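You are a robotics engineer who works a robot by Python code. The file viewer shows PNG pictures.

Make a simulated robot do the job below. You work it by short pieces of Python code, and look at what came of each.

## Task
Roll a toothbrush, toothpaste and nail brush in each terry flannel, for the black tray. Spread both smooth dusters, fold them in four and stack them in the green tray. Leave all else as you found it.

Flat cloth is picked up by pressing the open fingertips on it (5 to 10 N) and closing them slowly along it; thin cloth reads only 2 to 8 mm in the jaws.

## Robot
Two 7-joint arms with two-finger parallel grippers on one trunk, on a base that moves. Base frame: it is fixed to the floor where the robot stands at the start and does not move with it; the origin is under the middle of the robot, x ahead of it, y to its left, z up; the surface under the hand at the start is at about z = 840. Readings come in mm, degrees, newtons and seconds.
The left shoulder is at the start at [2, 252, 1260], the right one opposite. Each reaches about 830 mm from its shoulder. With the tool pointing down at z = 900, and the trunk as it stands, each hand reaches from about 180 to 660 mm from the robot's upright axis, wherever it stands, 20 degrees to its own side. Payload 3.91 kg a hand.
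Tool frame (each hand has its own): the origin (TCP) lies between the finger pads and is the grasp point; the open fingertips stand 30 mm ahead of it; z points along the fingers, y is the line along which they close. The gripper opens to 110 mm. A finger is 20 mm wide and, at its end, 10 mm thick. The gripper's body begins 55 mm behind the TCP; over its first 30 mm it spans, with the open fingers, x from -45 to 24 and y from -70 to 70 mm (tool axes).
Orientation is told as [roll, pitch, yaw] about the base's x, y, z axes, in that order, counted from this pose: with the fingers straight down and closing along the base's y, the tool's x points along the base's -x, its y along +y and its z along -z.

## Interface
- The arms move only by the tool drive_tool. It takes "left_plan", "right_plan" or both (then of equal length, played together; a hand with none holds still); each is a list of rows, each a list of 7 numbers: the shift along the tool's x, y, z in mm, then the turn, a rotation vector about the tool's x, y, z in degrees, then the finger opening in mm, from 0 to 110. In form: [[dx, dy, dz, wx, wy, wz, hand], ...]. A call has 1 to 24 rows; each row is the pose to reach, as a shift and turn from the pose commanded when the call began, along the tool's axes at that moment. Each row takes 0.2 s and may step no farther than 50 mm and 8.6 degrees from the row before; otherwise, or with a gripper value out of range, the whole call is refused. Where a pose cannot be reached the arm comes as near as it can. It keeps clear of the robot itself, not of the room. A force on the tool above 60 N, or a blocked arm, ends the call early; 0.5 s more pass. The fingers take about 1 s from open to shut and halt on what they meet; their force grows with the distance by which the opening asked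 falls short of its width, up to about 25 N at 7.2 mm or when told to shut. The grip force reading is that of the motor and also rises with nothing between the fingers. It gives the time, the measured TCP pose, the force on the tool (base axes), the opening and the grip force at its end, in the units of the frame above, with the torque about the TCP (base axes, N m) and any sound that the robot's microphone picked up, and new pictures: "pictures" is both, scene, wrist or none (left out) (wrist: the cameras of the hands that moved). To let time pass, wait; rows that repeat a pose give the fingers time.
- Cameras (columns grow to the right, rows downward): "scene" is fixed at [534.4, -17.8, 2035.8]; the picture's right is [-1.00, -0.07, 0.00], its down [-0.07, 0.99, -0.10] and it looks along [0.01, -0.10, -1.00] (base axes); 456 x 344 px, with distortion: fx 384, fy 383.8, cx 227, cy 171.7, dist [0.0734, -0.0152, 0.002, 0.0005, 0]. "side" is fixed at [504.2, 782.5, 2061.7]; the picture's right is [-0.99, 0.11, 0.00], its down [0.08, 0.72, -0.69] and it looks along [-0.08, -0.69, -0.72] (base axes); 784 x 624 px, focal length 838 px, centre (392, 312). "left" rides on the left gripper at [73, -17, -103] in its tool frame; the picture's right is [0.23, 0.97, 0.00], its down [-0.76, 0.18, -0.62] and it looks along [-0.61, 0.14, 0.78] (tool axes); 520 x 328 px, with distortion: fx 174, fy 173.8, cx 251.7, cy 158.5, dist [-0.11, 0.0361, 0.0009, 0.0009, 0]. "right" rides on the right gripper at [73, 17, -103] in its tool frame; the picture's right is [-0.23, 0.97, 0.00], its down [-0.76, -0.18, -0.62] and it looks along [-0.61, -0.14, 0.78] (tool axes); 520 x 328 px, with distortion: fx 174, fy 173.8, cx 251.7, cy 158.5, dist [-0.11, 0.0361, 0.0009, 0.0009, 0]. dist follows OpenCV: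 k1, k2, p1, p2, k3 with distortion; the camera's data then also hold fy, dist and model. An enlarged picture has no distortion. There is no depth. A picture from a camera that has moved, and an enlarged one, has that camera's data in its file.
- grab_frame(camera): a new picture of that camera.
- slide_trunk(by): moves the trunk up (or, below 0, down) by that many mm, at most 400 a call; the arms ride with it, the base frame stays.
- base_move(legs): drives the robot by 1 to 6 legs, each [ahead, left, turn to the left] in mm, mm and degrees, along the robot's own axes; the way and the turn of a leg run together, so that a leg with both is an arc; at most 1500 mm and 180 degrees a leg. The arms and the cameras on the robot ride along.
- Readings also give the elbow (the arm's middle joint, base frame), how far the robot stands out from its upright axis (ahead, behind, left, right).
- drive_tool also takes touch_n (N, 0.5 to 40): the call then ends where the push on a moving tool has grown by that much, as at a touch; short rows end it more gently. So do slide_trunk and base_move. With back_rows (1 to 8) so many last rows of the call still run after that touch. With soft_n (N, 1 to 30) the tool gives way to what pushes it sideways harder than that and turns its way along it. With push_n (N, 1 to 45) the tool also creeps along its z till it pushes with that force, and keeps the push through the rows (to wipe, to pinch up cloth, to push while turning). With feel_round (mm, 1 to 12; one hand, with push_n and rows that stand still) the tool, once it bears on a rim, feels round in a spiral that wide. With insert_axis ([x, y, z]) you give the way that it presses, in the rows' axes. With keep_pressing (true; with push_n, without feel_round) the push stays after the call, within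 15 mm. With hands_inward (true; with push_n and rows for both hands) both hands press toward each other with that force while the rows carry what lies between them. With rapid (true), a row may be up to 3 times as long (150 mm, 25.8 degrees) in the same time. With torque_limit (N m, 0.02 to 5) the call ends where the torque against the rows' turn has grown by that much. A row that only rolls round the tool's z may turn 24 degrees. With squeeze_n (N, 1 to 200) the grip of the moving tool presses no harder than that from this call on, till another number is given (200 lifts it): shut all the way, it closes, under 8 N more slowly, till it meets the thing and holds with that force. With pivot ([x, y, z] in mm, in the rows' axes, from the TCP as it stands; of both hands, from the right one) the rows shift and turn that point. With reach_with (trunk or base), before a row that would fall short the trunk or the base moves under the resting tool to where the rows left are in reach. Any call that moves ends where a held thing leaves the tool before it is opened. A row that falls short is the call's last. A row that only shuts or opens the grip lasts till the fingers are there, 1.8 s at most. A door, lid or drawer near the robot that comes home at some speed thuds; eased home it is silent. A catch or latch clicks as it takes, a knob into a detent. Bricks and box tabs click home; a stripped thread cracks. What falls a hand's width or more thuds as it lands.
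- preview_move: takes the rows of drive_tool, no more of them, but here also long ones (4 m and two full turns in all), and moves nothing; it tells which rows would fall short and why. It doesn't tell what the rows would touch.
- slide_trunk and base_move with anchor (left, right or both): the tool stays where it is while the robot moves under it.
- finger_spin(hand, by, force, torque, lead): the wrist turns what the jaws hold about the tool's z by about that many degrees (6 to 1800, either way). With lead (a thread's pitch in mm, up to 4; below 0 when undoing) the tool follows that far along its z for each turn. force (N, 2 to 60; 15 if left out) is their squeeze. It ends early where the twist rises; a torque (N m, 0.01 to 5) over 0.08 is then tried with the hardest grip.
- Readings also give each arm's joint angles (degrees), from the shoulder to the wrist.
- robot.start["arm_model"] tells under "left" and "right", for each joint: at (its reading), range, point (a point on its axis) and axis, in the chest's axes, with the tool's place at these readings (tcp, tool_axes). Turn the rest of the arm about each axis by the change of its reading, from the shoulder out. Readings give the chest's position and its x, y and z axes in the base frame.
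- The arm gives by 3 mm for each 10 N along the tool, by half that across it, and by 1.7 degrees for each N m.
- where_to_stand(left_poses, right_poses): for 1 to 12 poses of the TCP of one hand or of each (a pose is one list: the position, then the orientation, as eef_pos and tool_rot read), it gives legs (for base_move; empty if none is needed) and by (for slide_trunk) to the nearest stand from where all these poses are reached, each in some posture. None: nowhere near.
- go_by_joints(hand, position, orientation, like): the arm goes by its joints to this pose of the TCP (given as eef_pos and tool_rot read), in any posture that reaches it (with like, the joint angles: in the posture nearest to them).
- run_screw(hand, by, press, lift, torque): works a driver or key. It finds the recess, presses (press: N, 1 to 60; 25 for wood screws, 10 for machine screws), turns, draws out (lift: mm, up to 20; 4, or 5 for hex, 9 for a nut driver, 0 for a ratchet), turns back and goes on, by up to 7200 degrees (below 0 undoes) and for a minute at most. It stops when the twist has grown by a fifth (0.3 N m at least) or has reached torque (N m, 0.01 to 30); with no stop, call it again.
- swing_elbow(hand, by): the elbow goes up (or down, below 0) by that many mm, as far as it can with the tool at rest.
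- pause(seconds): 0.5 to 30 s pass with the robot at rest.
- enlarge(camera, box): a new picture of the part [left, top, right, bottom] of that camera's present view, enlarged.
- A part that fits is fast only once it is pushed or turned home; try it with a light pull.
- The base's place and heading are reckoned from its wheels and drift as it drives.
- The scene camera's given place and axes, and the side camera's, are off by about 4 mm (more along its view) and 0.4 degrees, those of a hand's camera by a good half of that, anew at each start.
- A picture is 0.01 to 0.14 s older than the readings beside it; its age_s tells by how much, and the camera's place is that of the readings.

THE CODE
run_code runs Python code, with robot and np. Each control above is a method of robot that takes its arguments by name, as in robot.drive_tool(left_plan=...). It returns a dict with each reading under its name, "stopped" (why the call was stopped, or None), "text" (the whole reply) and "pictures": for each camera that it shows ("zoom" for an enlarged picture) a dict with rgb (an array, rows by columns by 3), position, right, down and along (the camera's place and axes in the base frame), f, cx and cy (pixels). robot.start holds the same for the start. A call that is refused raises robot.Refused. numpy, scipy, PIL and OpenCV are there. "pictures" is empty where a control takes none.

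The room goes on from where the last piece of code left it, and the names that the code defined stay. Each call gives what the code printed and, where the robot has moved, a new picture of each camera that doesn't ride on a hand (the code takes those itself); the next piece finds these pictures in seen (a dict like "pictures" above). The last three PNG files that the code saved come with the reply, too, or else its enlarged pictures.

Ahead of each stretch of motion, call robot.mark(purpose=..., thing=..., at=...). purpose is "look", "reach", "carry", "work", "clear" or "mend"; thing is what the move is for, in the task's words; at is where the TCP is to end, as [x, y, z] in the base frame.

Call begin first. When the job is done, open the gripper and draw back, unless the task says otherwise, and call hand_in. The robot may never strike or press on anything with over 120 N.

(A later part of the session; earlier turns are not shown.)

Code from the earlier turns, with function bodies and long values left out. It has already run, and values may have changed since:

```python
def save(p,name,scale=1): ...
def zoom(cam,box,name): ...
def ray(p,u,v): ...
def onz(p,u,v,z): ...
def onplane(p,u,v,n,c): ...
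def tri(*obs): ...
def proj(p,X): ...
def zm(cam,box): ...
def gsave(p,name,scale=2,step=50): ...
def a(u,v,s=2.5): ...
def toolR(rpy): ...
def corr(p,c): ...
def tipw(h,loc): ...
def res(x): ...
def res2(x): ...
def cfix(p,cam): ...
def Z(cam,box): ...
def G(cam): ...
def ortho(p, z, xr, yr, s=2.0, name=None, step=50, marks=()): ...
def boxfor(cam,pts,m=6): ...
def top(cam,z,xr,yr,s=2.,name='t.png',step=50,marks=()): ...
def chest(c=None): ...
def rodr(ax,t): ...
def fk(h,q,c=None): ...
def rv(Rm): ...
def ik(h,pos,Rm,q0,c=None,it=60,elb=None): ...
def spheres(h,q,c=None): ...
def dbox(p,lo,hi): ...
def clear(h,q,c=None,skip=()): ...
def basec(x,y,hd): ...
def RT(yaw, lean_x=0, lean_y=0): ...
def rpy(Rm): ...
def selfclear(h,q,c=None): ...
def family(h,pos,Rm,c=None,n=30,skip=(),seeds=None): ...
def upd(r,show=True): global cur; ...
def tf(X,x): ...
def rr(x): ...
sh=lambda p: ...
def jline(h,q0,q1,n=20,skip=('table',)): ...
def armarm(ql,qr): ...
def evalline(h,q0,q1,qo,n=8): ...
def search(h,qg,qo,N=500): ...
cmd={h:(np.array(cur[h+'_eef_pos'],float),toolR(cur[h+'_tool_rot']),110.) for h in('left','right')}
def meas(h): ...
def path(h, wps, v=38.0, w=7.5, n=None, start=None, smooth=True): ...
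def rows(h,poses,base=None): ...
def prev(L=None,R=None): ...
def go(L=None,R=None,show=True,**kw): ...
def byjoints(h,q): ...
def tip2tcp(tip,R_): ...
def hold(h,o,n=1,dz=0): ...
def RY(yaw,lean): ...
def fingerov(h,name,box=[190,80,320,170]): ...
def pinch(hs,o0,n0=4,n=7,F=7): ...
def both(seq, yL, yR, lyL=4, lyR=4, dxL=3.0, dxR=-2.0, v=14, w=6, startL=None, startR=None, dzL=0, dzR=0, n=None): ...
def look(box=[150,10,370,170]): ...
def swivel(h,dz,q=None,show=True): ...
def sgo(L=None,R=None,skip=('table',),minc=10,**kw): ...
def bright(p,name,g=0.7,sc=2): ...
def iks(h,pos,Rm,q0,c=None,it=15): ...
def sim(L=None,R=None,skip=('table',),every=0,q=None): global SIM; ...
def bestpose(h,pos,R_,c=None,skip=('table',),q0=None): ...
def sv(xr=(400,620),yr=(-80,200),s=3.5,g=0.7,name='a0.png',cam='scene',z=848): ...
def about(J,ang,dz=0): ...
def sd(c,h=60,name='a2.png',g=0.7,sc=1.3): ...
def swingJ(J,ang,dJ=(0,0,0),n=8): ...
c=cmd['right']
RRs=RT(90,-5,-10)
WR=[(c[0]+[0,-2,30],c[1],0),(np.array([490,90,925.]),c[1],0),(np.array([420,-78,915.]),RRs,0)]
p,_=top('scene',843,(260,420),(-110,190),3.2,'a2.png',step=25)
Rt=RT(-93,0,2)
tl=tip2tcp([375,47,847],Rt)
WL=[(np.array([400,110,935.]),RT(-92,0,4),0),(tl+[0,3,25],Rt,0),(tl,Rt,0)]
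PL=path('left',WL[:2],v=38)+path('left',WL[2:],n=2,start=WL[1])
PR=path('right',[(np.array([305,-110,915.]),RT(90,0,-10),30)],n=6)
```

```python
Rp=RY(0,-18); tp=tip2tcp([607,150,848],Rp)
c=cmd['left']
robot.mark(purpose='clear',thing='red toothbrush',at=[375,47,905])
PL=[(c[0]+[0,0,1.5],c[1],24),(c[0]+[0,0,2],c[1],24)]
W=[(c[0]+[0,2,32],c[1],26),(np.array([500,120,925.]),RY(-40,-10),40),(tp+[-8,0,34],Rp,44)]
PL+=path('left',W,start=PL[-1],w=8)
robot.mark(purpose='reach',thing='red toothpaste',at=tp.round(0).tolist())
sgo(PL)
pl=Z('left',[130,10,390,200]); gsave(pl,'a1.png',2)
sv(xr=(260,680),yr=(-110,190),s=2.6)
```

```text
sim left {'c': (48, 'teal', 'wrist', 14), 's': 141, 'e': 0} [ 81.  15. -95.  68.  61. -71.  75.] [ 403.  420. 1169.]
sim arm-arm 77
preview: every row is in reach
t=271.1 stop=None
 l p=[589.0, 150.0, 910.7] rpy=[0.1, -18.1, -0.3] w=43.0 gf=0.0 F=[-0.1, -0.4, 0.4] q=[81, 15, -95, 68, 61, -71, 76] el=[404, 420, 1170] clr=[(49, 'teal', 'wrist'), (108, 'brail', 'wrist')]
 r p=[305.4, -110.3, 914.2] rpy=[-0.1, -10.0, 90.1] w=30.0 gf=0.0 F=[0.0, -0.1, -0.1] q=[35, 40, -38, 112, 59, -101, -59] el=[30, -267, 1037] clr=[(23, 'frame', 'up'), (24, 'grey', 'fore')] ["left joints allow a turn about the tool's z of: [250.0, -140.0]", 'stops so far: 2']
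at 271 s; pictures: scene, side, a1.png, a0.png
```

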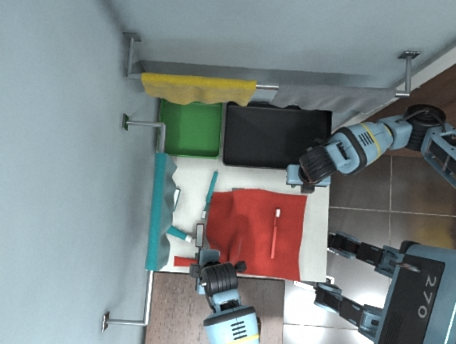

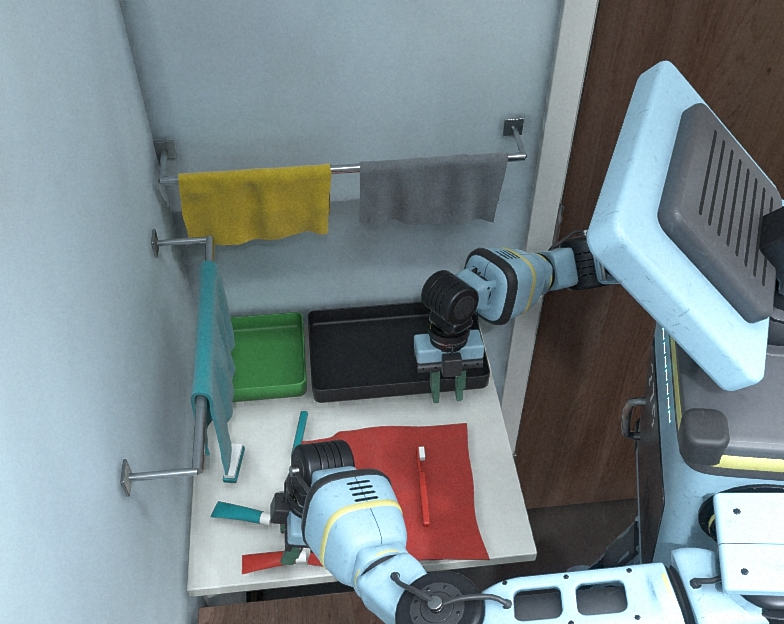

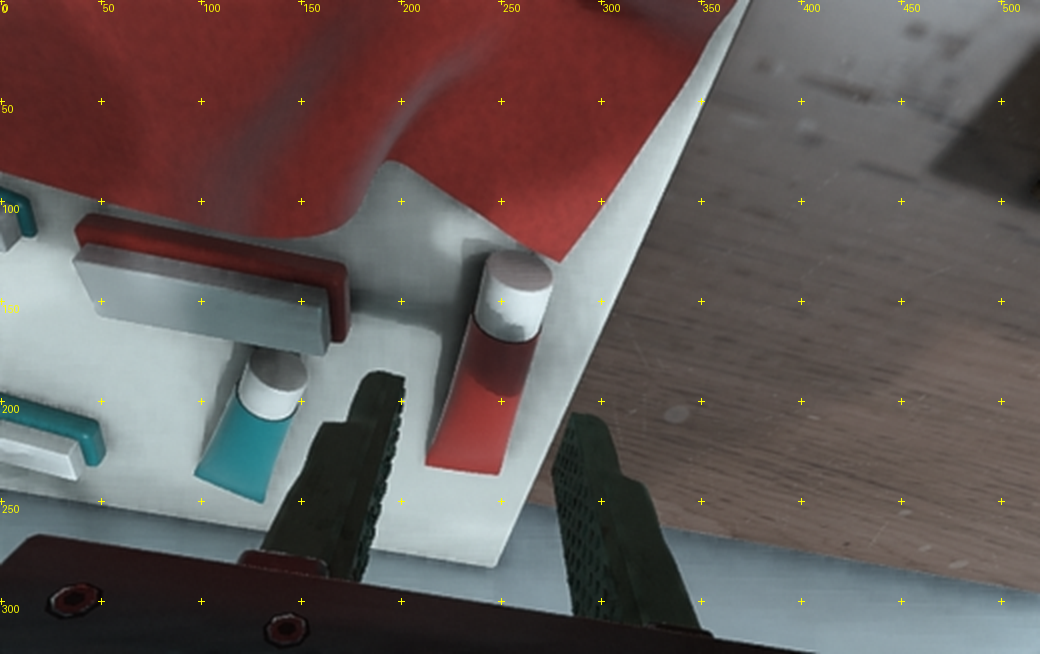

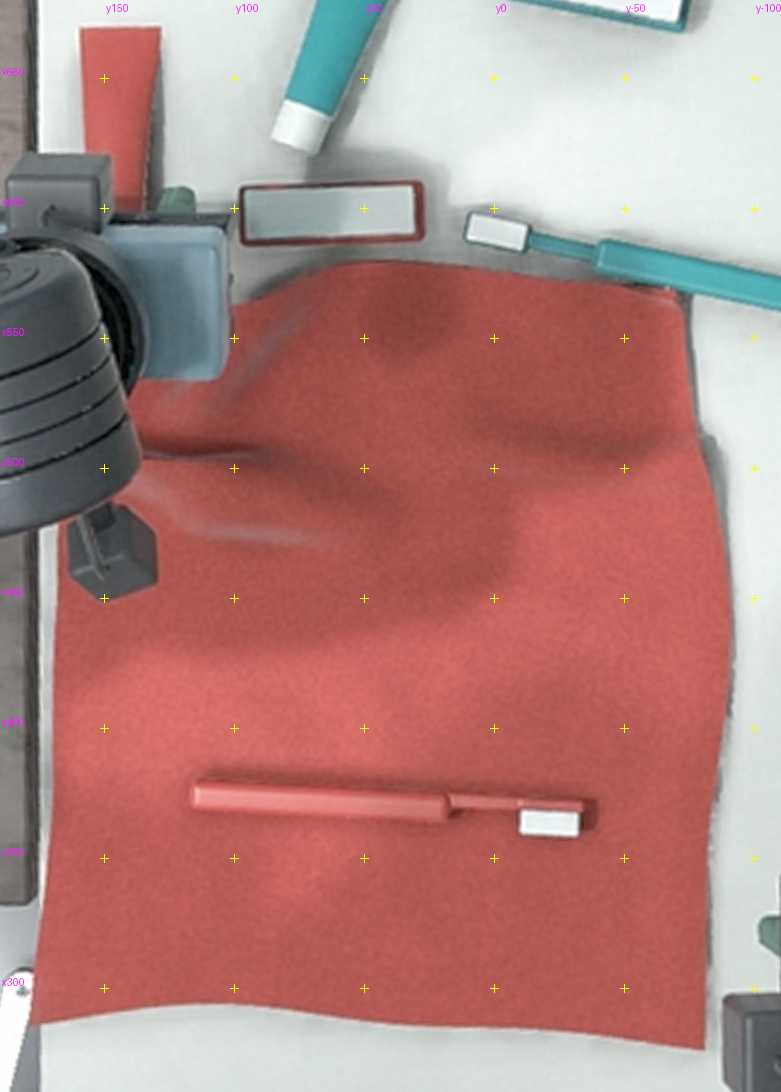

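```python
print(onz(pl,*a(520,270,2),850).round(1),onz(pl,*a(463,468,2),850).round(1))
tp=tip2tcp([607,149,847.5],Rp)
sgo(path('left',[(tp,Rp,42)],v=14)+[(tp,Rp,0)],squeeze_n=12)
Rq=RY(-92,-18); tq=tip2tcp([402,22,851.8],Rq)
robot.mark(purpose='carry',thing='red toothpaste',at=tq.round(0).tolist())
W=[(tp+[-6,0,36],Rp,0),(np.array([490,100,925.]),RY(-50,-18),0),(tq+[2,3,28],Rq,0)]
sgo(path('left',W,w=8))
pl=Z('left',[130,10,390,200]); gsave(pl,'a1.png',2)
```

```text
[570.7 152.  850. ] [658.1 151.3 850. ]
sim left {'c': (40, 'teal', 'wrist', 2), 's': 163, 'e': 0.2} [ 78.  13. -96.  61.  60. -67.  73.] [ 396.  406. 1152.]
sim arm-arm 227
preview: every row is in reach
t=273.7 stop=None
 l p=[597.0, 148.5, 876.1] rpy=[0.2, -18.1, -0.4] w=22.5 gf=12.1 F=[0.1, -0.1, 0.5] q=[78, 13, -95, 61, 60, -67, 73] el=[396, 405, 1151] clr=[(41, 'teal', 'wrist'), (96, 'box', 'hand')]
 r p=[305.4, -110.3, 914.1] rpy=[-0.1, -10.0, 90.1] w=30.0 gf=0.0 F=[0.4, 0.0, 0.1] q=[35, 40, -38, 112, 59, -101, -59] el=[30, -267, 1037] clr=[(23, 'frame', 'up'), (24, 'grey', 'fore')] ["left joints allow a turn about the tool's z of: [250.0, -140.0]", 'stops so far: 2']
sim left {'c': (46, 'teal', 'wrist', 0), 's': 160, 'e': 0} [  81.   10. -100.   85.   75.  -58.    3.] [ 399.  391. 1168.]
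sim arm-arm 101
preview: every row is in reach
t=276.9 stop=None
 l p=[403.3, 34.1, 908.1] rpy=[-0.2, -18.1, -92.2] w=22.5 gf=11.8 F=[0.2, -0.3, -0.1] q=[82, 10, -100, 86, 75, -58, 2] el=[399, 391, 1168] clr=[(156, 'box', 'hand'), (171, 'teal', 'wrist')]
 r p=[305.6, -110.2, 914.2] rpy=[-0.1, -10.0, 90.1] w=30.0 gf=0.1 F=[0.0, -0.3, 0.4] q=[35, 40, -38, 112, 59, -101, -59] el=[30, -267, 1036] clr=[(23, 'frame', 'up'), (24, 'grey', 'fore')] ["left joints allow a turn about the tool's z of: [170.0, -200.0]", 'stops so far: 2']
at 277 s; pictures: scene, side, a1.png
```

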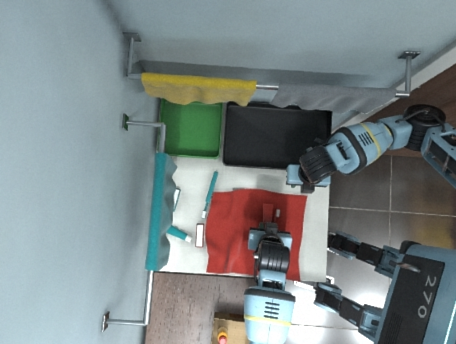

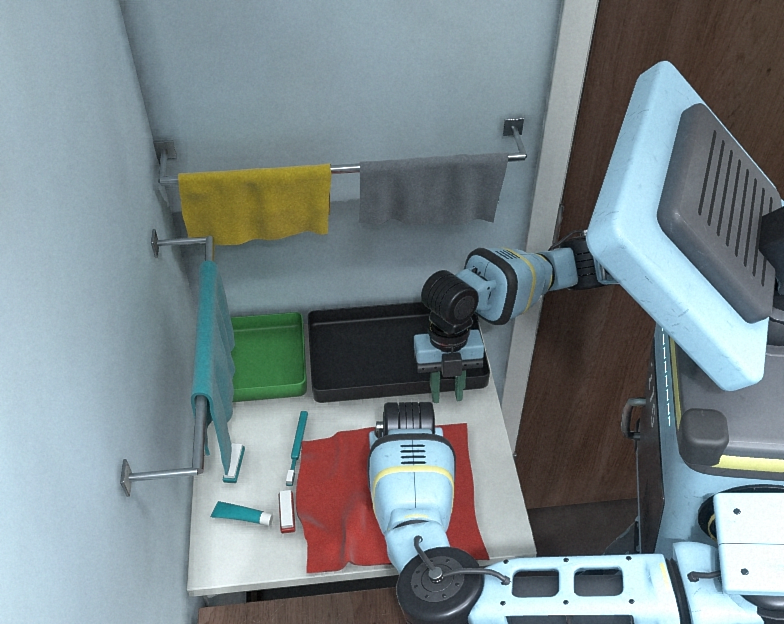

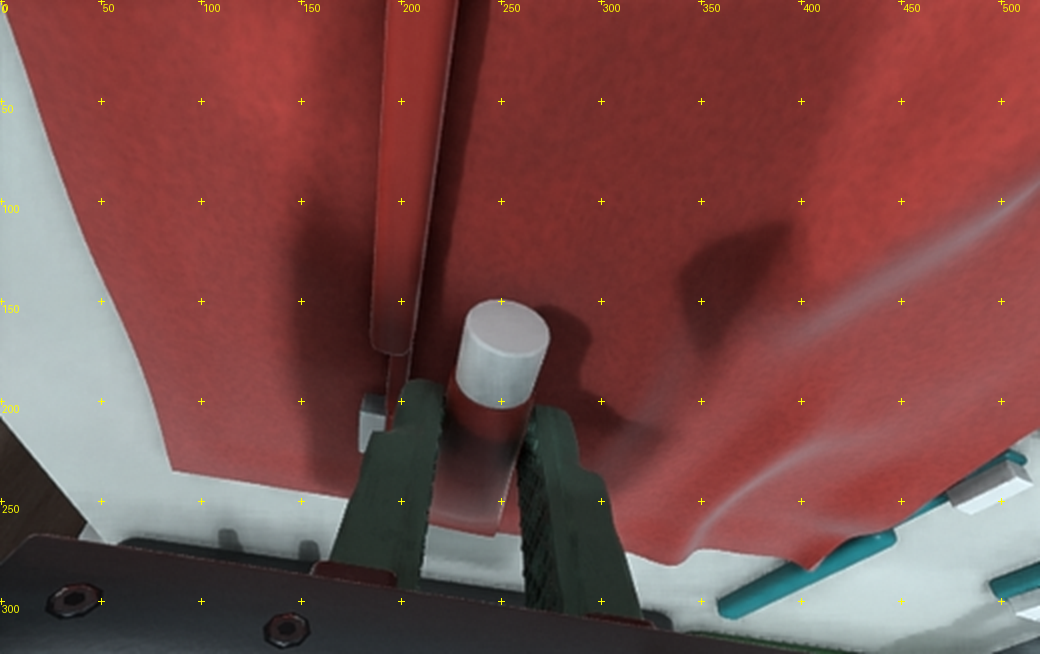

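```python
print(onz(pl,*a(413,340,2),855).round(1),onz(pl,*a(445,100,2),855).round(1))
sgo(path('left',[(tq,Rq,0)],v=14)+[(tq,Rq,29)])
Rn=RY(-89,-20); tn=tip2tcp([599,69,851],Rn)
robot.mark(purpose='reach',thing='red nail brush',at=tn.round(0).tolist())
W=[(tq+[0,4,30],Rq,30),(np.array([520,70,918.]),Rn,38),(tn+[-2,3,28],Rn,40)]
sgo(path('left',W,w=8))
pl=Z('left',[130,10,390,200]); gsave(pl,'a1.png',2)
sv(xr=(260,680),yr=(-110,190),s=2.6)
```

```text
[379.   28.7 855. ] [382.   88.9 855. ]
sim left {'c': (141, 'box', 'fore', 2), 's': 155, 'e': 0.1} [  79.    9. -101.   82.   73.  -56.    2.] [ 393.  384. 1153.]
sim arm-arm 100
preview: every row is in reach
t=277.9 stop=None
 l p=[400.8, 31.0, 879.9] rpy=[-0.2, -18.0, -92.1] w=29.5 gf=0.1 F=[0.3, -0.2, 0.5] q=[79, 9, -102, 82, 74, -56, 2] el=[394, 383, 1155] clr=[(142, 'box', 'fore'), (153, 'counter', 'hand')]
 r p=[305.4, -110.3, 914.2] rpy=[-0.1, -10.0, 90.1] w=30.0 gf=0.1 F=[-0.1, -0.1, 0.4] q=[35, 40, -38, 112, 59, -101, -59] el=[30, -267, 1036] clr=[(23, 'frame', 'up'), (24, 'grey', 'fore')] ["left joints allow a turn about the tool's z of: [170.0, -200.0]", 'stops so far: 2']
sim left {'c': (-15, 'teal', 'wrist', 6), 's': 149, 'e': 0.2} [ 80.   6. -91.  41.  95. -60. -41.] [ 393.  366. 1165.]
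sim arm-arm 102
Traceback (most recent call last):
  File "code121", line 6, in <module>
    sgo(path('left',W,w=8))
    ~~~^^^^^^^^^^^^^^^^^^^^
  File "code39", line 31, in sgo
    if any(w['c'][0]<minc or w['s']<0 or w['e']>3 for w in worst.values()): raise RuntimeError('gate: not moved')
                                                                            ^^^^^^^^^^^^^^^^^^^^^^^^^^^^^^^^^^^^^
RuntimeError: gate: not moved
at 278 s; pictures: scene, side
```

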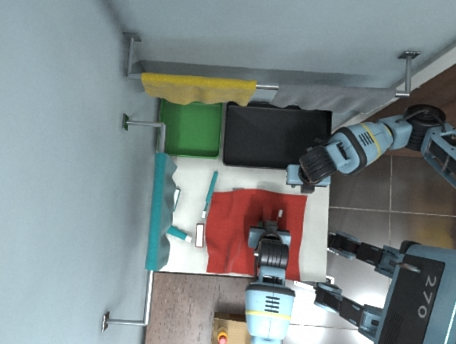

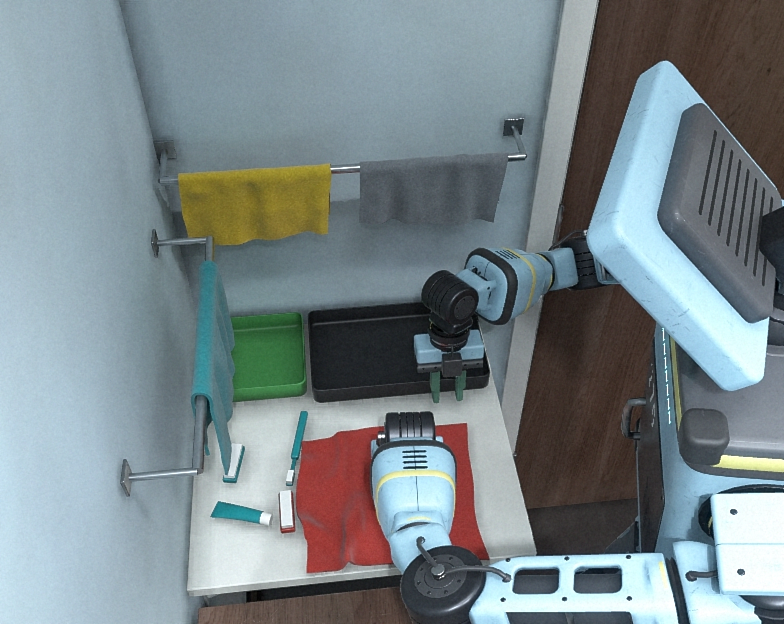

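```python
for ln,lx in((-25,0),(-32,0),(-25,-6),(-20,-10),(-28,-5)):
    Rn=rodr([0,1,0],np.radians(lx))@RY(-89,ln); tn=tip2tcp([599,69,851],Rn)
    W=[(tq+[0,4,30],Rq,30),(np.array([520,80,915.]),Rn,38),(tn+[-2,8,24],Rn,40),(tn,Rn,40)]
    print(ln,lx); sim(path('left',W,w=8))
```

```text
-25 0
sim left {'c': (-9, 'teal', 'wrist', 6), 's': 145, 'e': 0.2} [ 76.   6. -89.  38.  97. -55. -48.] [ 385.  366. 1144.]
sim arm-arm 105
-32 0
sim left {'c': (8, 'teal', 'wrist', 6), 's': 153, 'e': 0.1} [ 74.  10. -86.  42. 100. -50. -52.] [ 387.  390. 1133.]
sim arm-arm 106
-25 -6
sim left {'c': (8, 'teal', 'wrist', 6), 's': 155, 'e': 0.1} [ 77.  10. -93.  48.  90. -49. -39.] [ 392.  389. 1147.]
sim arm-arm 105
-20 -10
sim left {'c': (17, 'teal', 'wrist', 6), 's': 154, 'e': 0} [ 79.   9. -97.  51.  84. -49. -31.] [ 393.  382. 1155.]
sim arm-arm 104
-28 -5
sim left {'c': (11, 'teal', 'wrist', 6), 's': 157, 'e': 0.1} [ 76.  11. -91.  48.  93. -47. -43.] [ 391.  396. 1141.]
sim arm-arm 105
at 278 s; pictures: none, as the robot has not moved
```

```python
Rn=rodr([0,1,0],np.radians(-9))@RY(-89,-27); tn=tip2tcp([600,73,852],Rn)
robot.mark(purpose='reach',thing='red nail brush',at=tn.round(0).tolist())
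W=[(tq+[0,4,30],Rq,30),(np.array([515,85,915.]),Rn,34),(tn+[-4,8,26],Rn,35)]
sgo(path('left',W,w=8))
pl=Z('left',[130,10,390,200]); gsave(pl,'a1.png',2)
sv(xr=(260,680),yr=(-110,190),s=2.6)
```

```text
sim left {'c': (29, 'teal', 'wrist', 6), 's': 161, 'e': 0} [ 80.  17. -95.  61.  87. -46. -32.] [ 402.  427. 1163.]
sim arm-arm 103
preview: every row is in reach
t=279.8 stop=None
 l p=[590.2, 94.0, 904.5] rpy=[9.8, -26.6, -93.8] w=35.5 gf=0.0 F=[0.0, -0.4, 0.4] q=[80, 16, -94, 61, 86, -46, -32] el=[402, 427, 1161] clr=[(28, 'teal', 'wrist'), (83, 'box', 'hand')]
 r p=[305.5, -110.3, 914.3] rpy=[-0.1, -10.0, 90.1] w=30.0 gf=0.1 F=[0.0, 0.1, 0.3] q=[35, 40, -38, 112, 59, -101, -59] el=[30, -268, 1036] clr=[(23, 'frame', 'up'), (25, 'grey', 'fore')] ["left joints allow a turn about the tool's z of: [140.0, -200.0]", 'stops so far: 2']
at 280 s; pictures: scene, side, a1.png, a0.png
```

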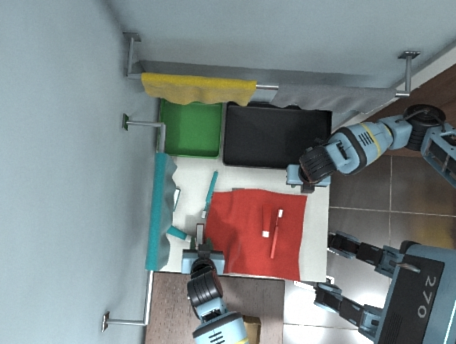

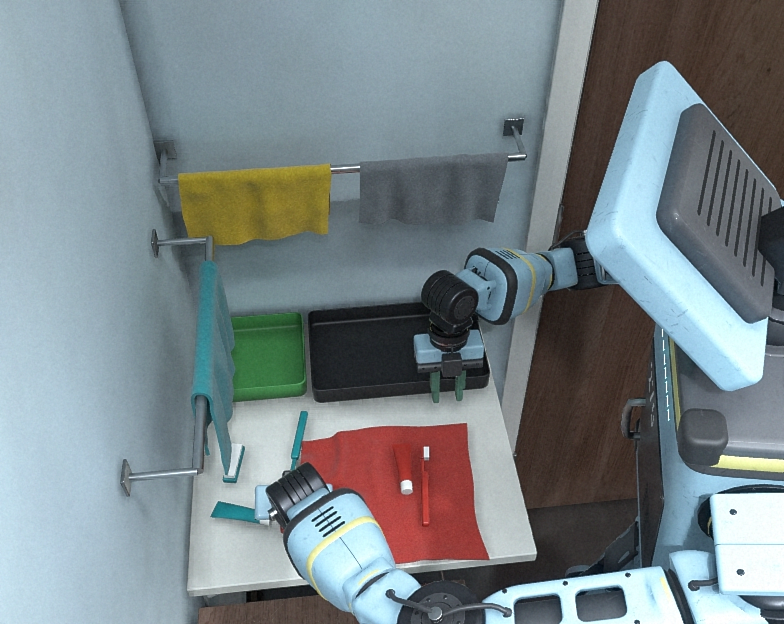

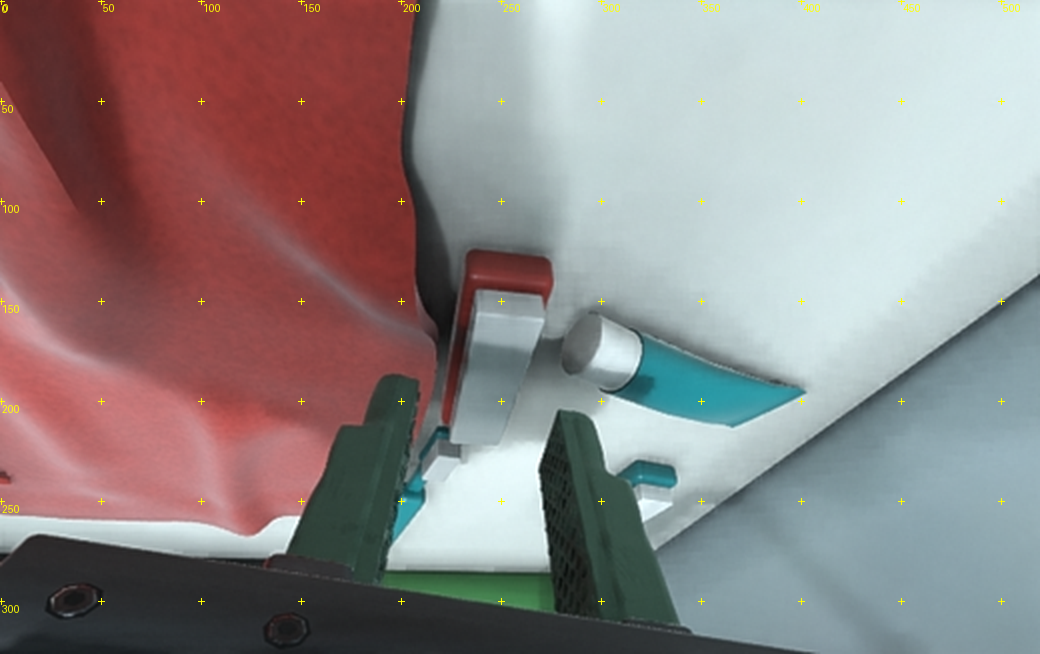

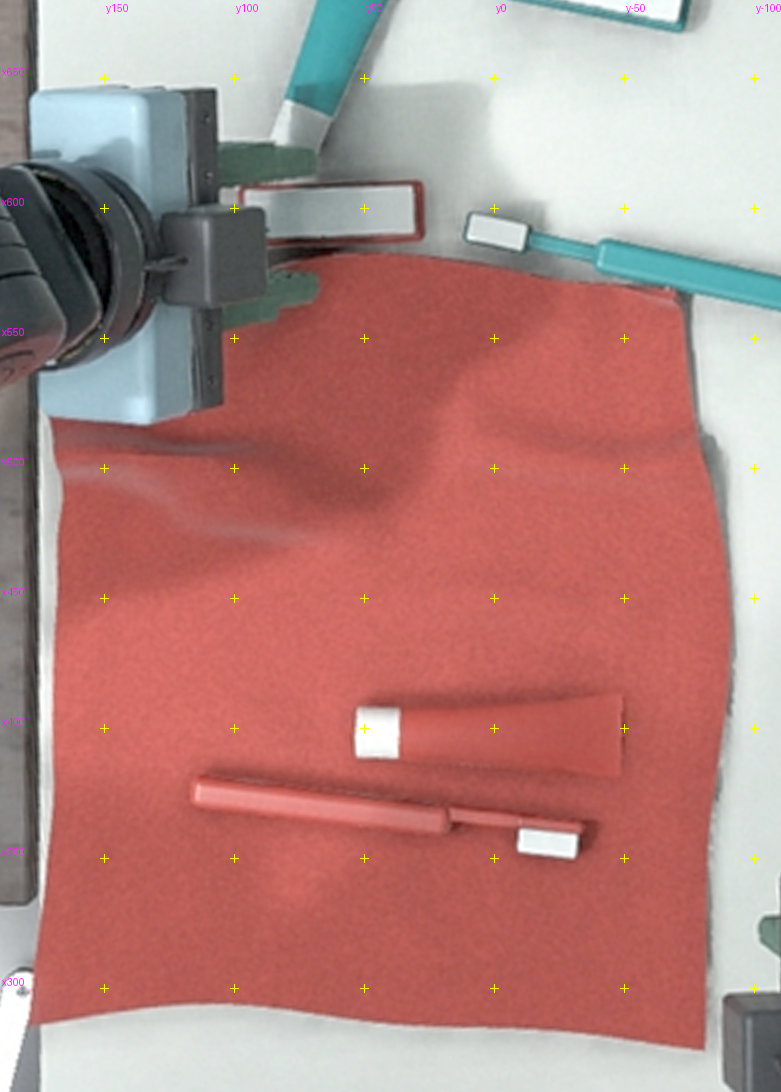

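```python
for nm,uv,z in [('nb near-left base',(468,262),850),('nb far-left base',(551,268),850),('top near-left',(475,291),861.5),('top far-left',(545,296),861.5),('top near-right',(450,441),861.5),('top far-right',(503,444),861.5),('cap face c',(585,345),850),('cap edge',(562,360),850),('cap edge2',(597,313),850),('hem',(436,340),850)]:
    print(nm,onz(pl,*a(*uv,2),z).round(1))
```

```text
nb near-left base [585.7 109.4 850. ]
nb far-left base [606.5 111.1 850. ]
top near-left [586.6 111.7 861.5]
top far-left [603.3 112.9 861.5]
top near-right [590.4  45.  861.5]
top far-right [608.9  45.4 861.5]
cap face c [625.3  85.7 850. ]
cap edge [620.7  78.1 850. ]
cap edge2 [623.9  98.5 850. ]
hem [581.4  80.9 850. ]
at 280 s; pictures: none, as the robot has not moved
```

```python
Rn=rodr([0,1,0],np.radians(-9))@RY(-86.5,-27); tn=tip2tcp([596,83,852],Rn)
sgo(path('left',[(tn+[-1,5,14],Rn,29),(tn,Rn,29)],v=10)+[(tn,Rn,0)],squeeze_n=12)
pl=Z('left',[130,10,390,200]); gsave(pl,'a1.png',2)
Rq=RY(-93,-27); tq=tip2tcp([404,106,856],Rq)
robot.mark(purpose='carry',thing='red nail brush',at=tq.round(0).tolist())
W=[(tn+[-8,8,32],Rn,0),(np.array([480,120,918.]),Rq,0),(tq+[4,3,22],Rq,0)]
sgo(path('left',W,w=8))
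pl=Z('left',[130,10,390,200]); gsave(pl,'a2.png',2)
sv(xr=(300,480),yr=(-90,190),s=3.4)
```

```text
sim left {'c': (34, 'teal', 'wrist', 2), 's': 170, 'e': 0.2} [ 77.  16. -95.  59.  84. -43. -30.] [ 397.  425. 1147.]
sim arm-arm 251
preview: every row is in reach
t=281.7 stop=None
 l p=[590.3, 95.8, 878.8] rpy=[9.9, -27.1, -91.1] w=21.5 gf=11.5 F=[0.1, -0.2, 3.1] q=[77, 16, -94, 59, 84, -44, -30] el=[397, 424, 1147] clr=[(34, 'teal', 'wrist'), (69, 'box', 'hand')]
 r p=[305.2, -110.3, 914.2] rpy=[-0.1, -10.0, 90.1] w=30.0 gf=0.1 F=[-0.1, -0.1, 0.4] q=[35, 40, -38, 112, 59, -101, -59] el=[30, -267, 1036] clr=[(23, 'frame', 'up'), (24, 'grey', 'fore')] ["left joints allow a turn about the tool's z of: [140.0, -200.0]", 'stops so far: 2']
sim left {'c': (44, 'teal', 'hand', 0), 's': 182, 'e': 0} [  79.   30. -100.  102.   70.  -48.   -1.] [ 398.  504. 1162.]
sim arm-arm 200
preview: every row is in reach
t=283.3 stop=None
 l p=[407.8, 122.9, 904.8] rpy=[0.0, -27.0, -93.1] w=17.2 gf=10.4 F=[-0.1, -0.4, -0.4] q=[80, 30, -101, 102, 71, -48, 0] el=[400, 503, 1166] clr=[(64, 'box', 'hand'), (153, 'counter', 'hand')]
 r p=[305.1, -110.1, 914.0] rpy=[0.0, -10.0, 90.1] w=30.0 gf=0.0 F=[-0.2, -0.2, 0.5] q=[35, 40, -38, 112, 59, -101, -59] el=[30, -267, 1036] clr=[(23, 'frame', 'up'), (25, 'grey', 'fore')] ["left joints allow a turn about the tool's z of: [190.0, -220.0]", 'stops so far: 2']
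at 283 s; pictures: scene, side, a1.png, a2.png, a0.png
```

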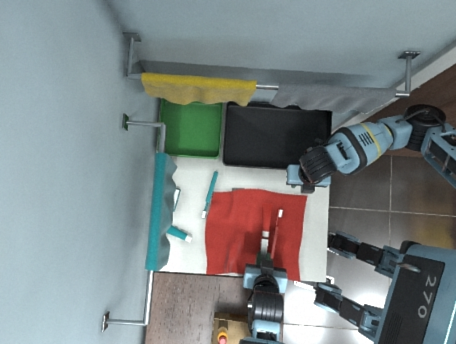

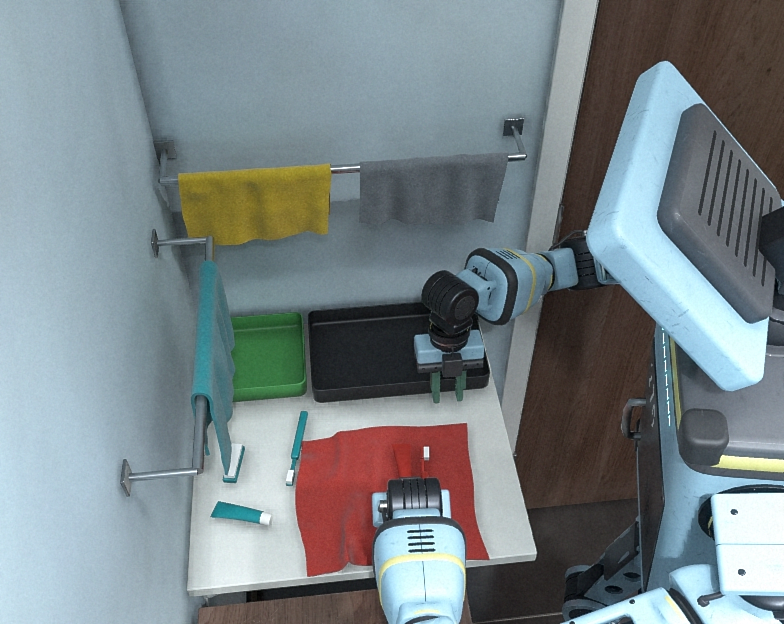

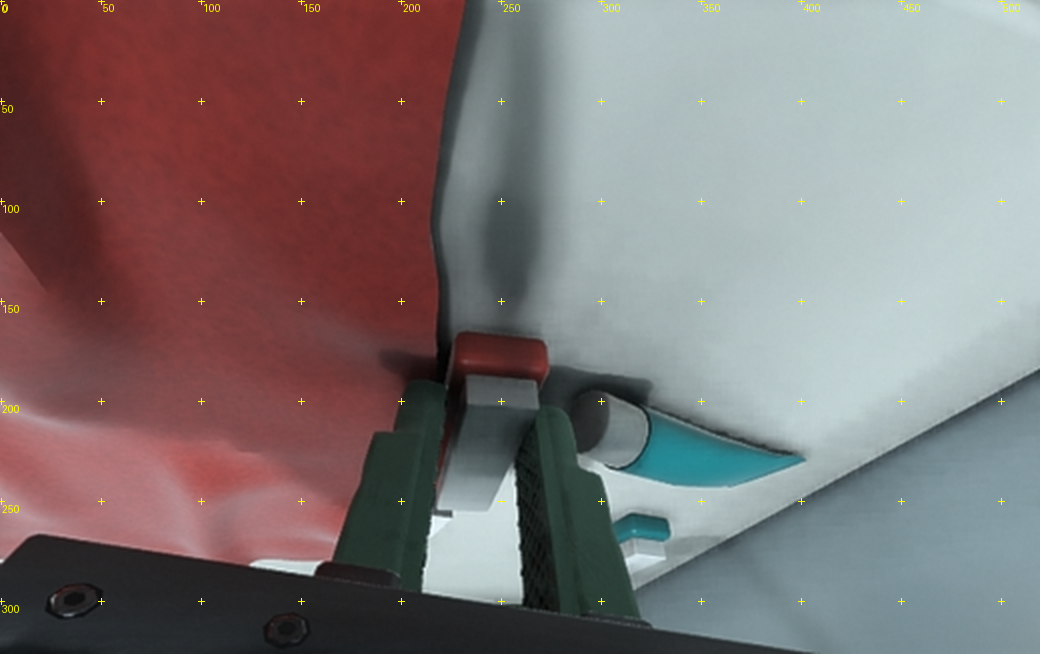

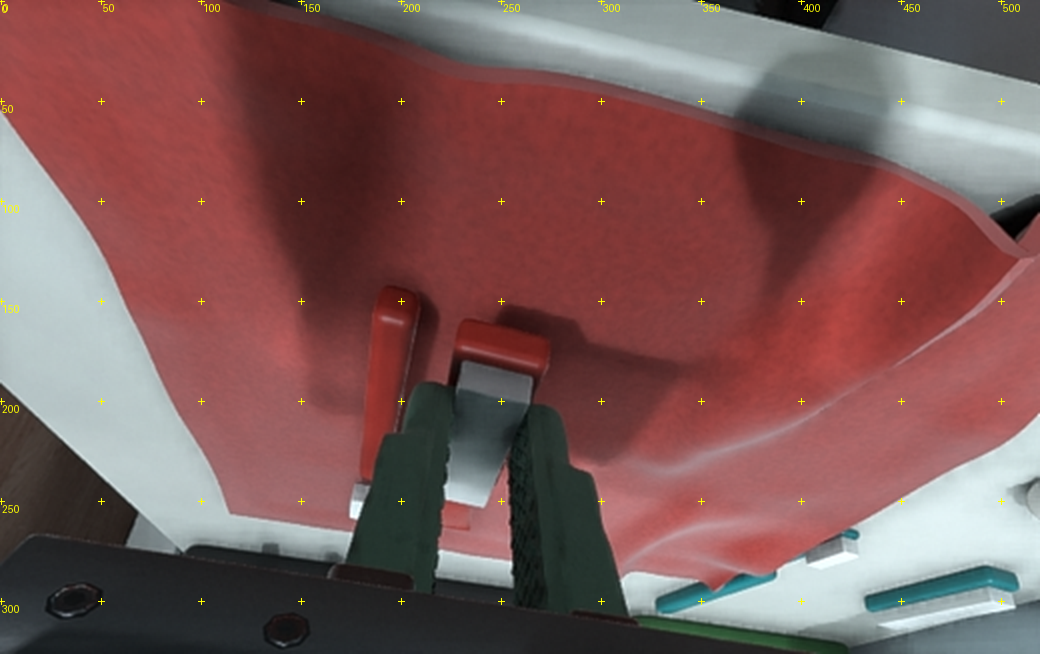

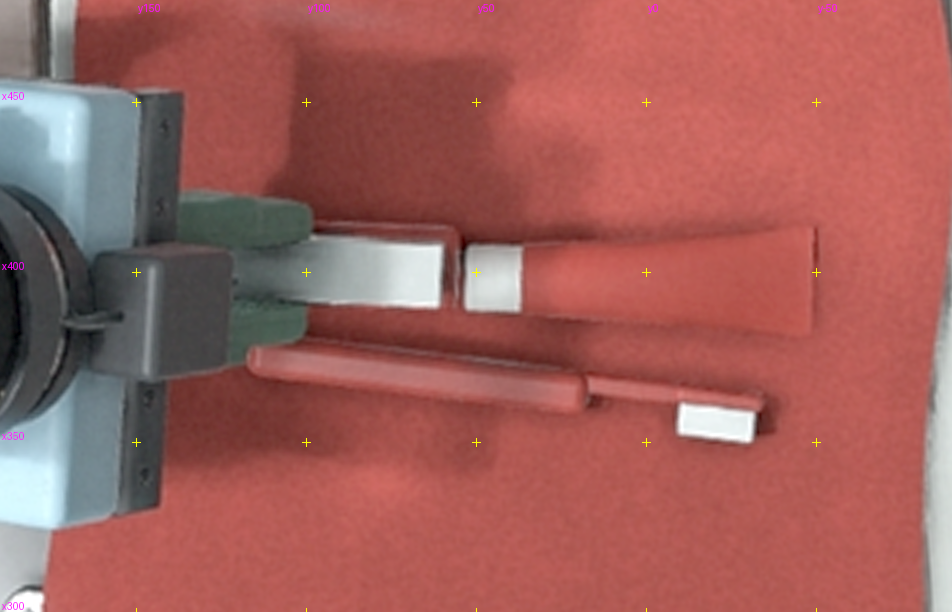

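```python
tq=tip2tcp([403.5,112,858],Rq)
sgo(path('left',[(tq,Rq,0)],v=11))
sgo([(tq,Rq,23.5)])
# to the near hem
RLh=RT(-93,0,6); RRh=RT(87,0,-6)
HL=np.array([295+2+15+10-4,133+5,0]); HR=np.array([281-1+15+10-4,-48+3,0])
print(HL,HR)
tl=tip2tcp([HL[0],HL[1],866],RLh); tr=tip2tcp([HR[0],HR[1],866],RRh)
robot.mark(purpose='reach',thing='red flannel',at=tl.round(0).tolist())
WL=[(tq+[0,8,22],Rq,26),(tq+[-35,14,32],RY(-93,-18),30),(tl,RLh,30)]
PL=path('left',WL,v=25); PR=path('right',[(tr,RRh,30)],n=len(PL))
sgo(PL,PR)
look([130,10,390,200])
sv(xr=(250,620),yr=(-110,190),s=2.6)
```

```text
sim left {'c': (48, 'box', 'hand', 1), 's': 203, 'e': 0.2} [  78.   29. -102.  101.   69.  -46.    0.] [ 396.  503. 1155.]
sim arm-arm 202
preview: every row is in reach
t=284.1 stop=None
 l p=[404.3, 125.2, 886.3] rpy=[0.0, -27.2, -93.1] w=17.2 gf=11.1 F=[1.1, 0.1, 3.2] q=[78, 29, -102, 101, 69, -46, 0] el=[396, 504, 1155] clr=[(48, 'box', 'hand'), (134, 'counter', 'hand')]
 r p=[305.5, -110.2, 914.5] rpy=[-0.1, -10.0, 90.1] w=30.0 gf=0.0 F=[-0.1, -0.1, 0.5] q=[35, 40, -38, 112, 59, -101, -59] el=[30, -267, 1036] clr=[(23, 'frame', 'up'), (24, 'grey', 'fore')] ["left joints allow a turn about the tool's z of: [200.0, -220.0]", 'stops so far: 2']
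sim left {'c': (48, 'box', 'hand', 0), 's': 203, 'e': 0} [  78.   29. -102.  101.   68.  -46.   -0.] [ 396.  503. 1154.]
sim arm-arm 204
preview: every row is in reach
t=284.7 stop=None
 l p=[403.1, 125.7, 885.4] rpy=[0.0, -26.7, -93.1] w=23.2 gf=0.1 F=[0.0, -0.4, 0.4] q=[78, 29, -102, 102, 68, -46, 0] el=[396, 503, 1155] clr=[(49, 'box', 'hand'), (134, 'counter', 'hand')]
 r p=[305.3, -110.3, 914.1] rpy=[-0.1, -10.0, 90.1] w=30.0 gf=0.1 F=[-0.2, 0.0, 0.3] q=[35, 40, -38, 112, 59, -101, -59] el=[30, -267, 1036] clr=[(23, 'frame', 'up'), (24, 'grey', 'fore')] ["left joints allow a turn about the tool's z of: [200.0, -220.0]", 'stops so far: 2']
[318 138   0] [301 -45   0]
sim left {'c': (59, 'box', 'hand', 0), 's': 159, 'e': 0} [  83.   19. -107.  111.   67.  -70.   21.] [ 406.  443. 1173.]
sim right {'c': (27, 'frame', 'up', 0), 's': 169, 'e': 0} [  35.   33.  -46.  114.   50. -103.  -48.] [  51. -236. 1015.]
sim arm-arm 94
preview: every row is in reach
t=286.3 stop=None
 l p=[317.6, 141.5, 896.3] rpy=[0.5, -5.8, -93.0] w=28.2 gf=0.0 F=[0.2, 0.0, 0.4] q=[83, 19, -107, 112, 66, -70, 21] el=[407, 442, 1174] clr=[(128, 'box', 'hand'), (155, 'counter', 'hand')]
 r p=[301.8, -48.1, 895.7] rpy=[0.3, -5.8, 87.1] w=30.0 gf=0.0 F=[0.1, -0.1, 0.5] q=[36, 34, -47, 114, 50, -103, -47] el=[53, -238, 1018] clr=[(43, 'frame', 'up'), (60, 'rwall', 'up')] ["left joints allow a turn about the tool's z of: [200.0, -190.0]", "right joints allow a turn about the tool's z of: [230.0, -140.0]", 'stops so far: 2']
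at 286 s; pictures: scene, side, a1.png, a2.png, a0.png
```

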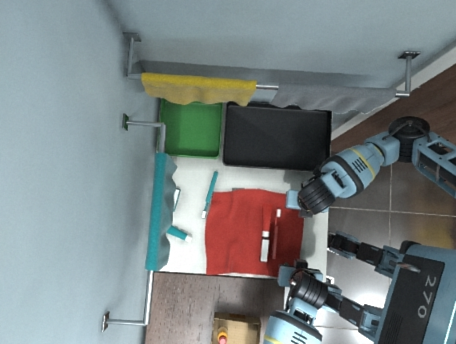

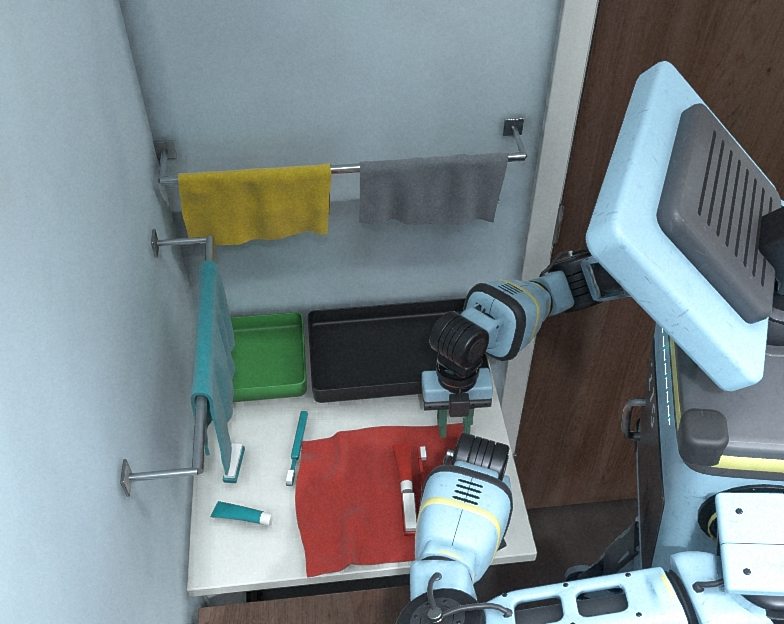

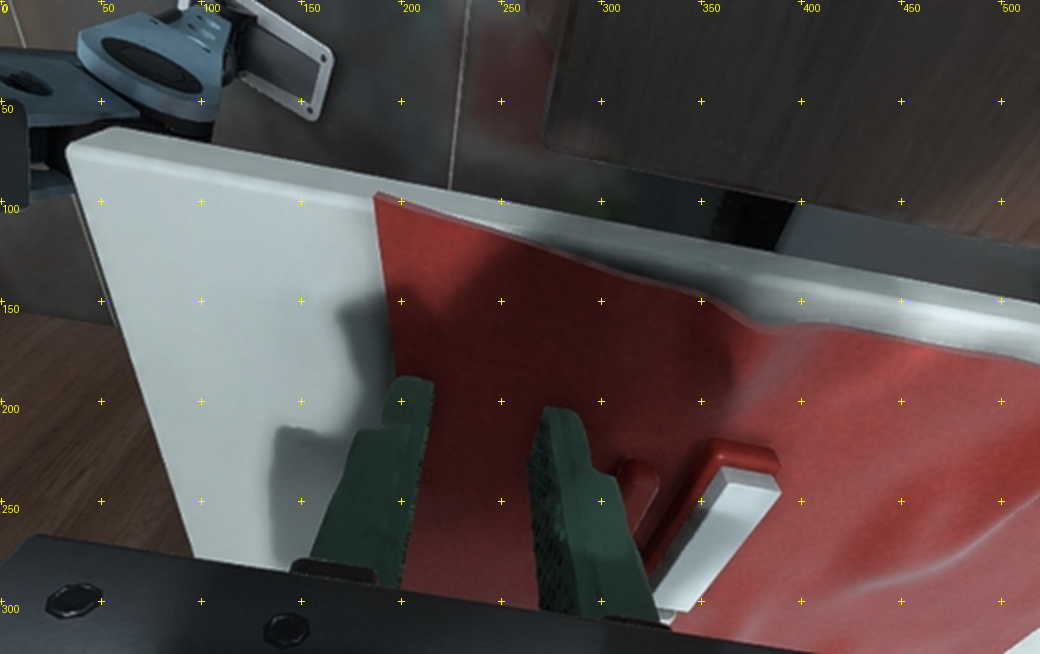

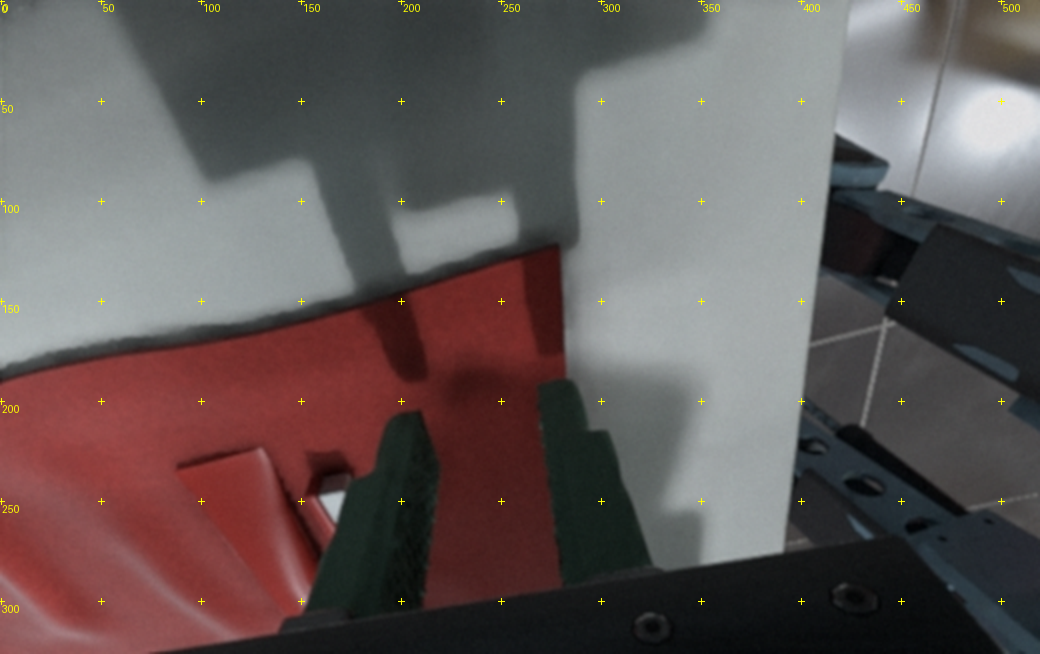

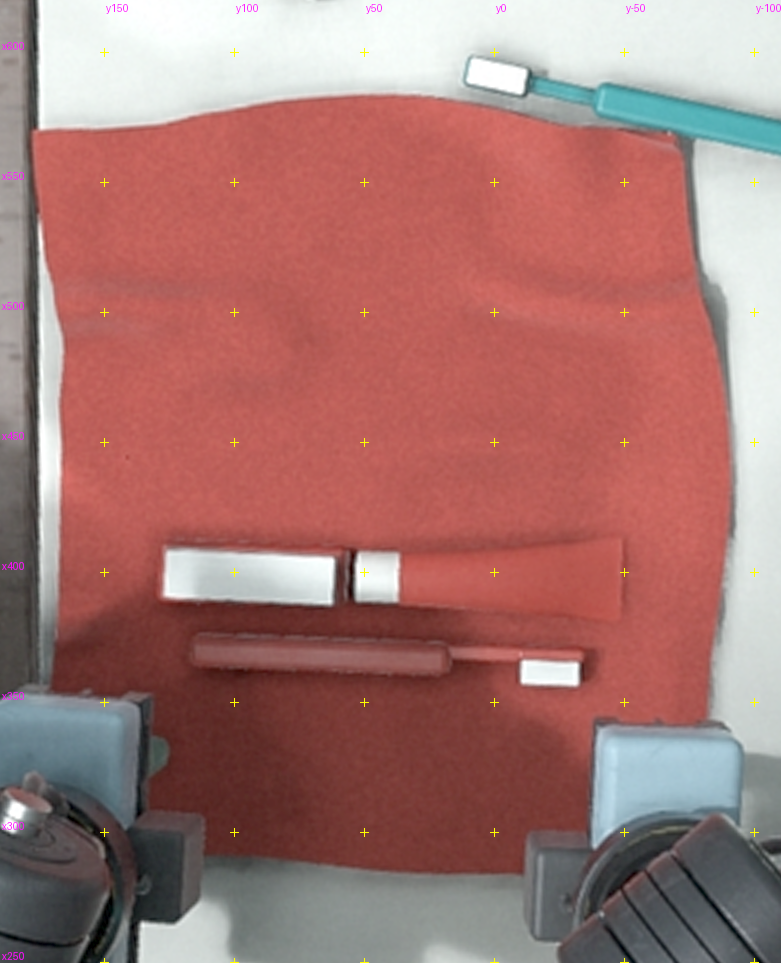

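```python
pl=Z('left',[130,10,390,200]); pr=Z('right',[130,10,390,200])
for uv in [(375,194),(385,290),(395,370)]: print('L',onz(pl,*a(*uv,2),843).round(1))
for uv in [(559,244),(563,310),(566,375)]: print('R',onz(pr,*a(*uv,2),843).round(1))
```

```text
L [282.6 184.  843. ]
L [285.9 161.2 843. ]
L [289.8 137.6 843. ]
R [274.4 -78.2 843. ]
R [276.6 -61.1 843. ]
R [279.5 -41.1 843. ]
at 286 s; pictures: 505_zoom.png, 506_zoom.png
```

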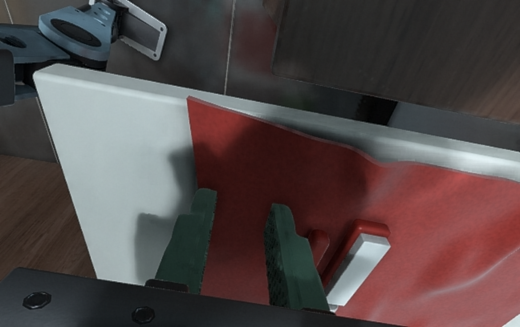

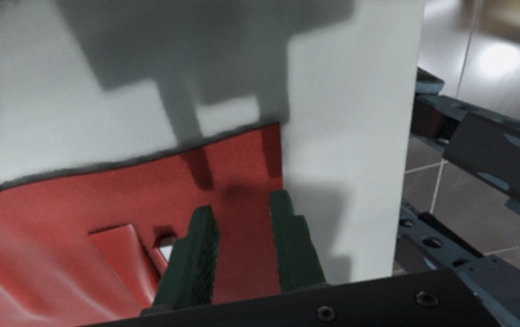

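```python
RLh=RT(-95,0,3); RRh=RT(85,0,-3)
tl=tip2tcp([310,141,844.5],RLh); tr=tip2tcp([299.5,-40,844.5],RRh)
robot.mark(purpose='reach',thing='red flannel',at=tl.round(0).tolist())
sgo(path('left',[(tl,RLh,31)],n=3),path('right',[(tr,RRh,30)],n=3),show=False)
pinch(['left','right'],30)
look([130,10,390,200])
sv(xr=(250,620),yr=(-110,190),s=2.6)
```

```text
sim left {'c': (122, 'box', 'hand', 2), 's': 158, 'e': 0.1} [  81.   17. -109.  109.   66.  -71.   19.] [ 403.  430. 1163.]
sim right {'c': (46, 'frame', 'up', 0), 's': 162, 'e': 0.1} [  35.   32.  -50.  113.   46. -102.  -45.] [  53. -229. 1011.]
sim arm-arm 68
preview: every row is in reach
t=297.3 stop=None
 l p=[309.2, 141.7, 872.7] rpy=[0.4, -2.9, -95.1] w=0.0 gf=19.7 F=[0.4, -1.3, 7.1] q=[81, 16, -109, 108, 66, -71, 19] el=[402, 428, 1161] clr=[(123, 'box', 'hand'), (134, 'counter', 'hand')]
 r p=[299.9, -41.1, 874.2] rpy=[0.0, -2.9, 84.9] w=4.8 gf=12.0 F=[0.7, 1.2, 7.4] q=[35, 32, -50, 113, 45, -102, -45] el=[53, -229, 1011] clr=[(52, 'frame', 'up'), (69, 'rwall', 'up')] ["left joints allow a turn about the tool's z of: [200.0, -200.0]", "right joints allow a turn about the tool's z of: [230.0, -140.0]", 'stops so far: 2']
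at 297 s; pictures: scene, side, a1.png, a2.png, a0.png
```

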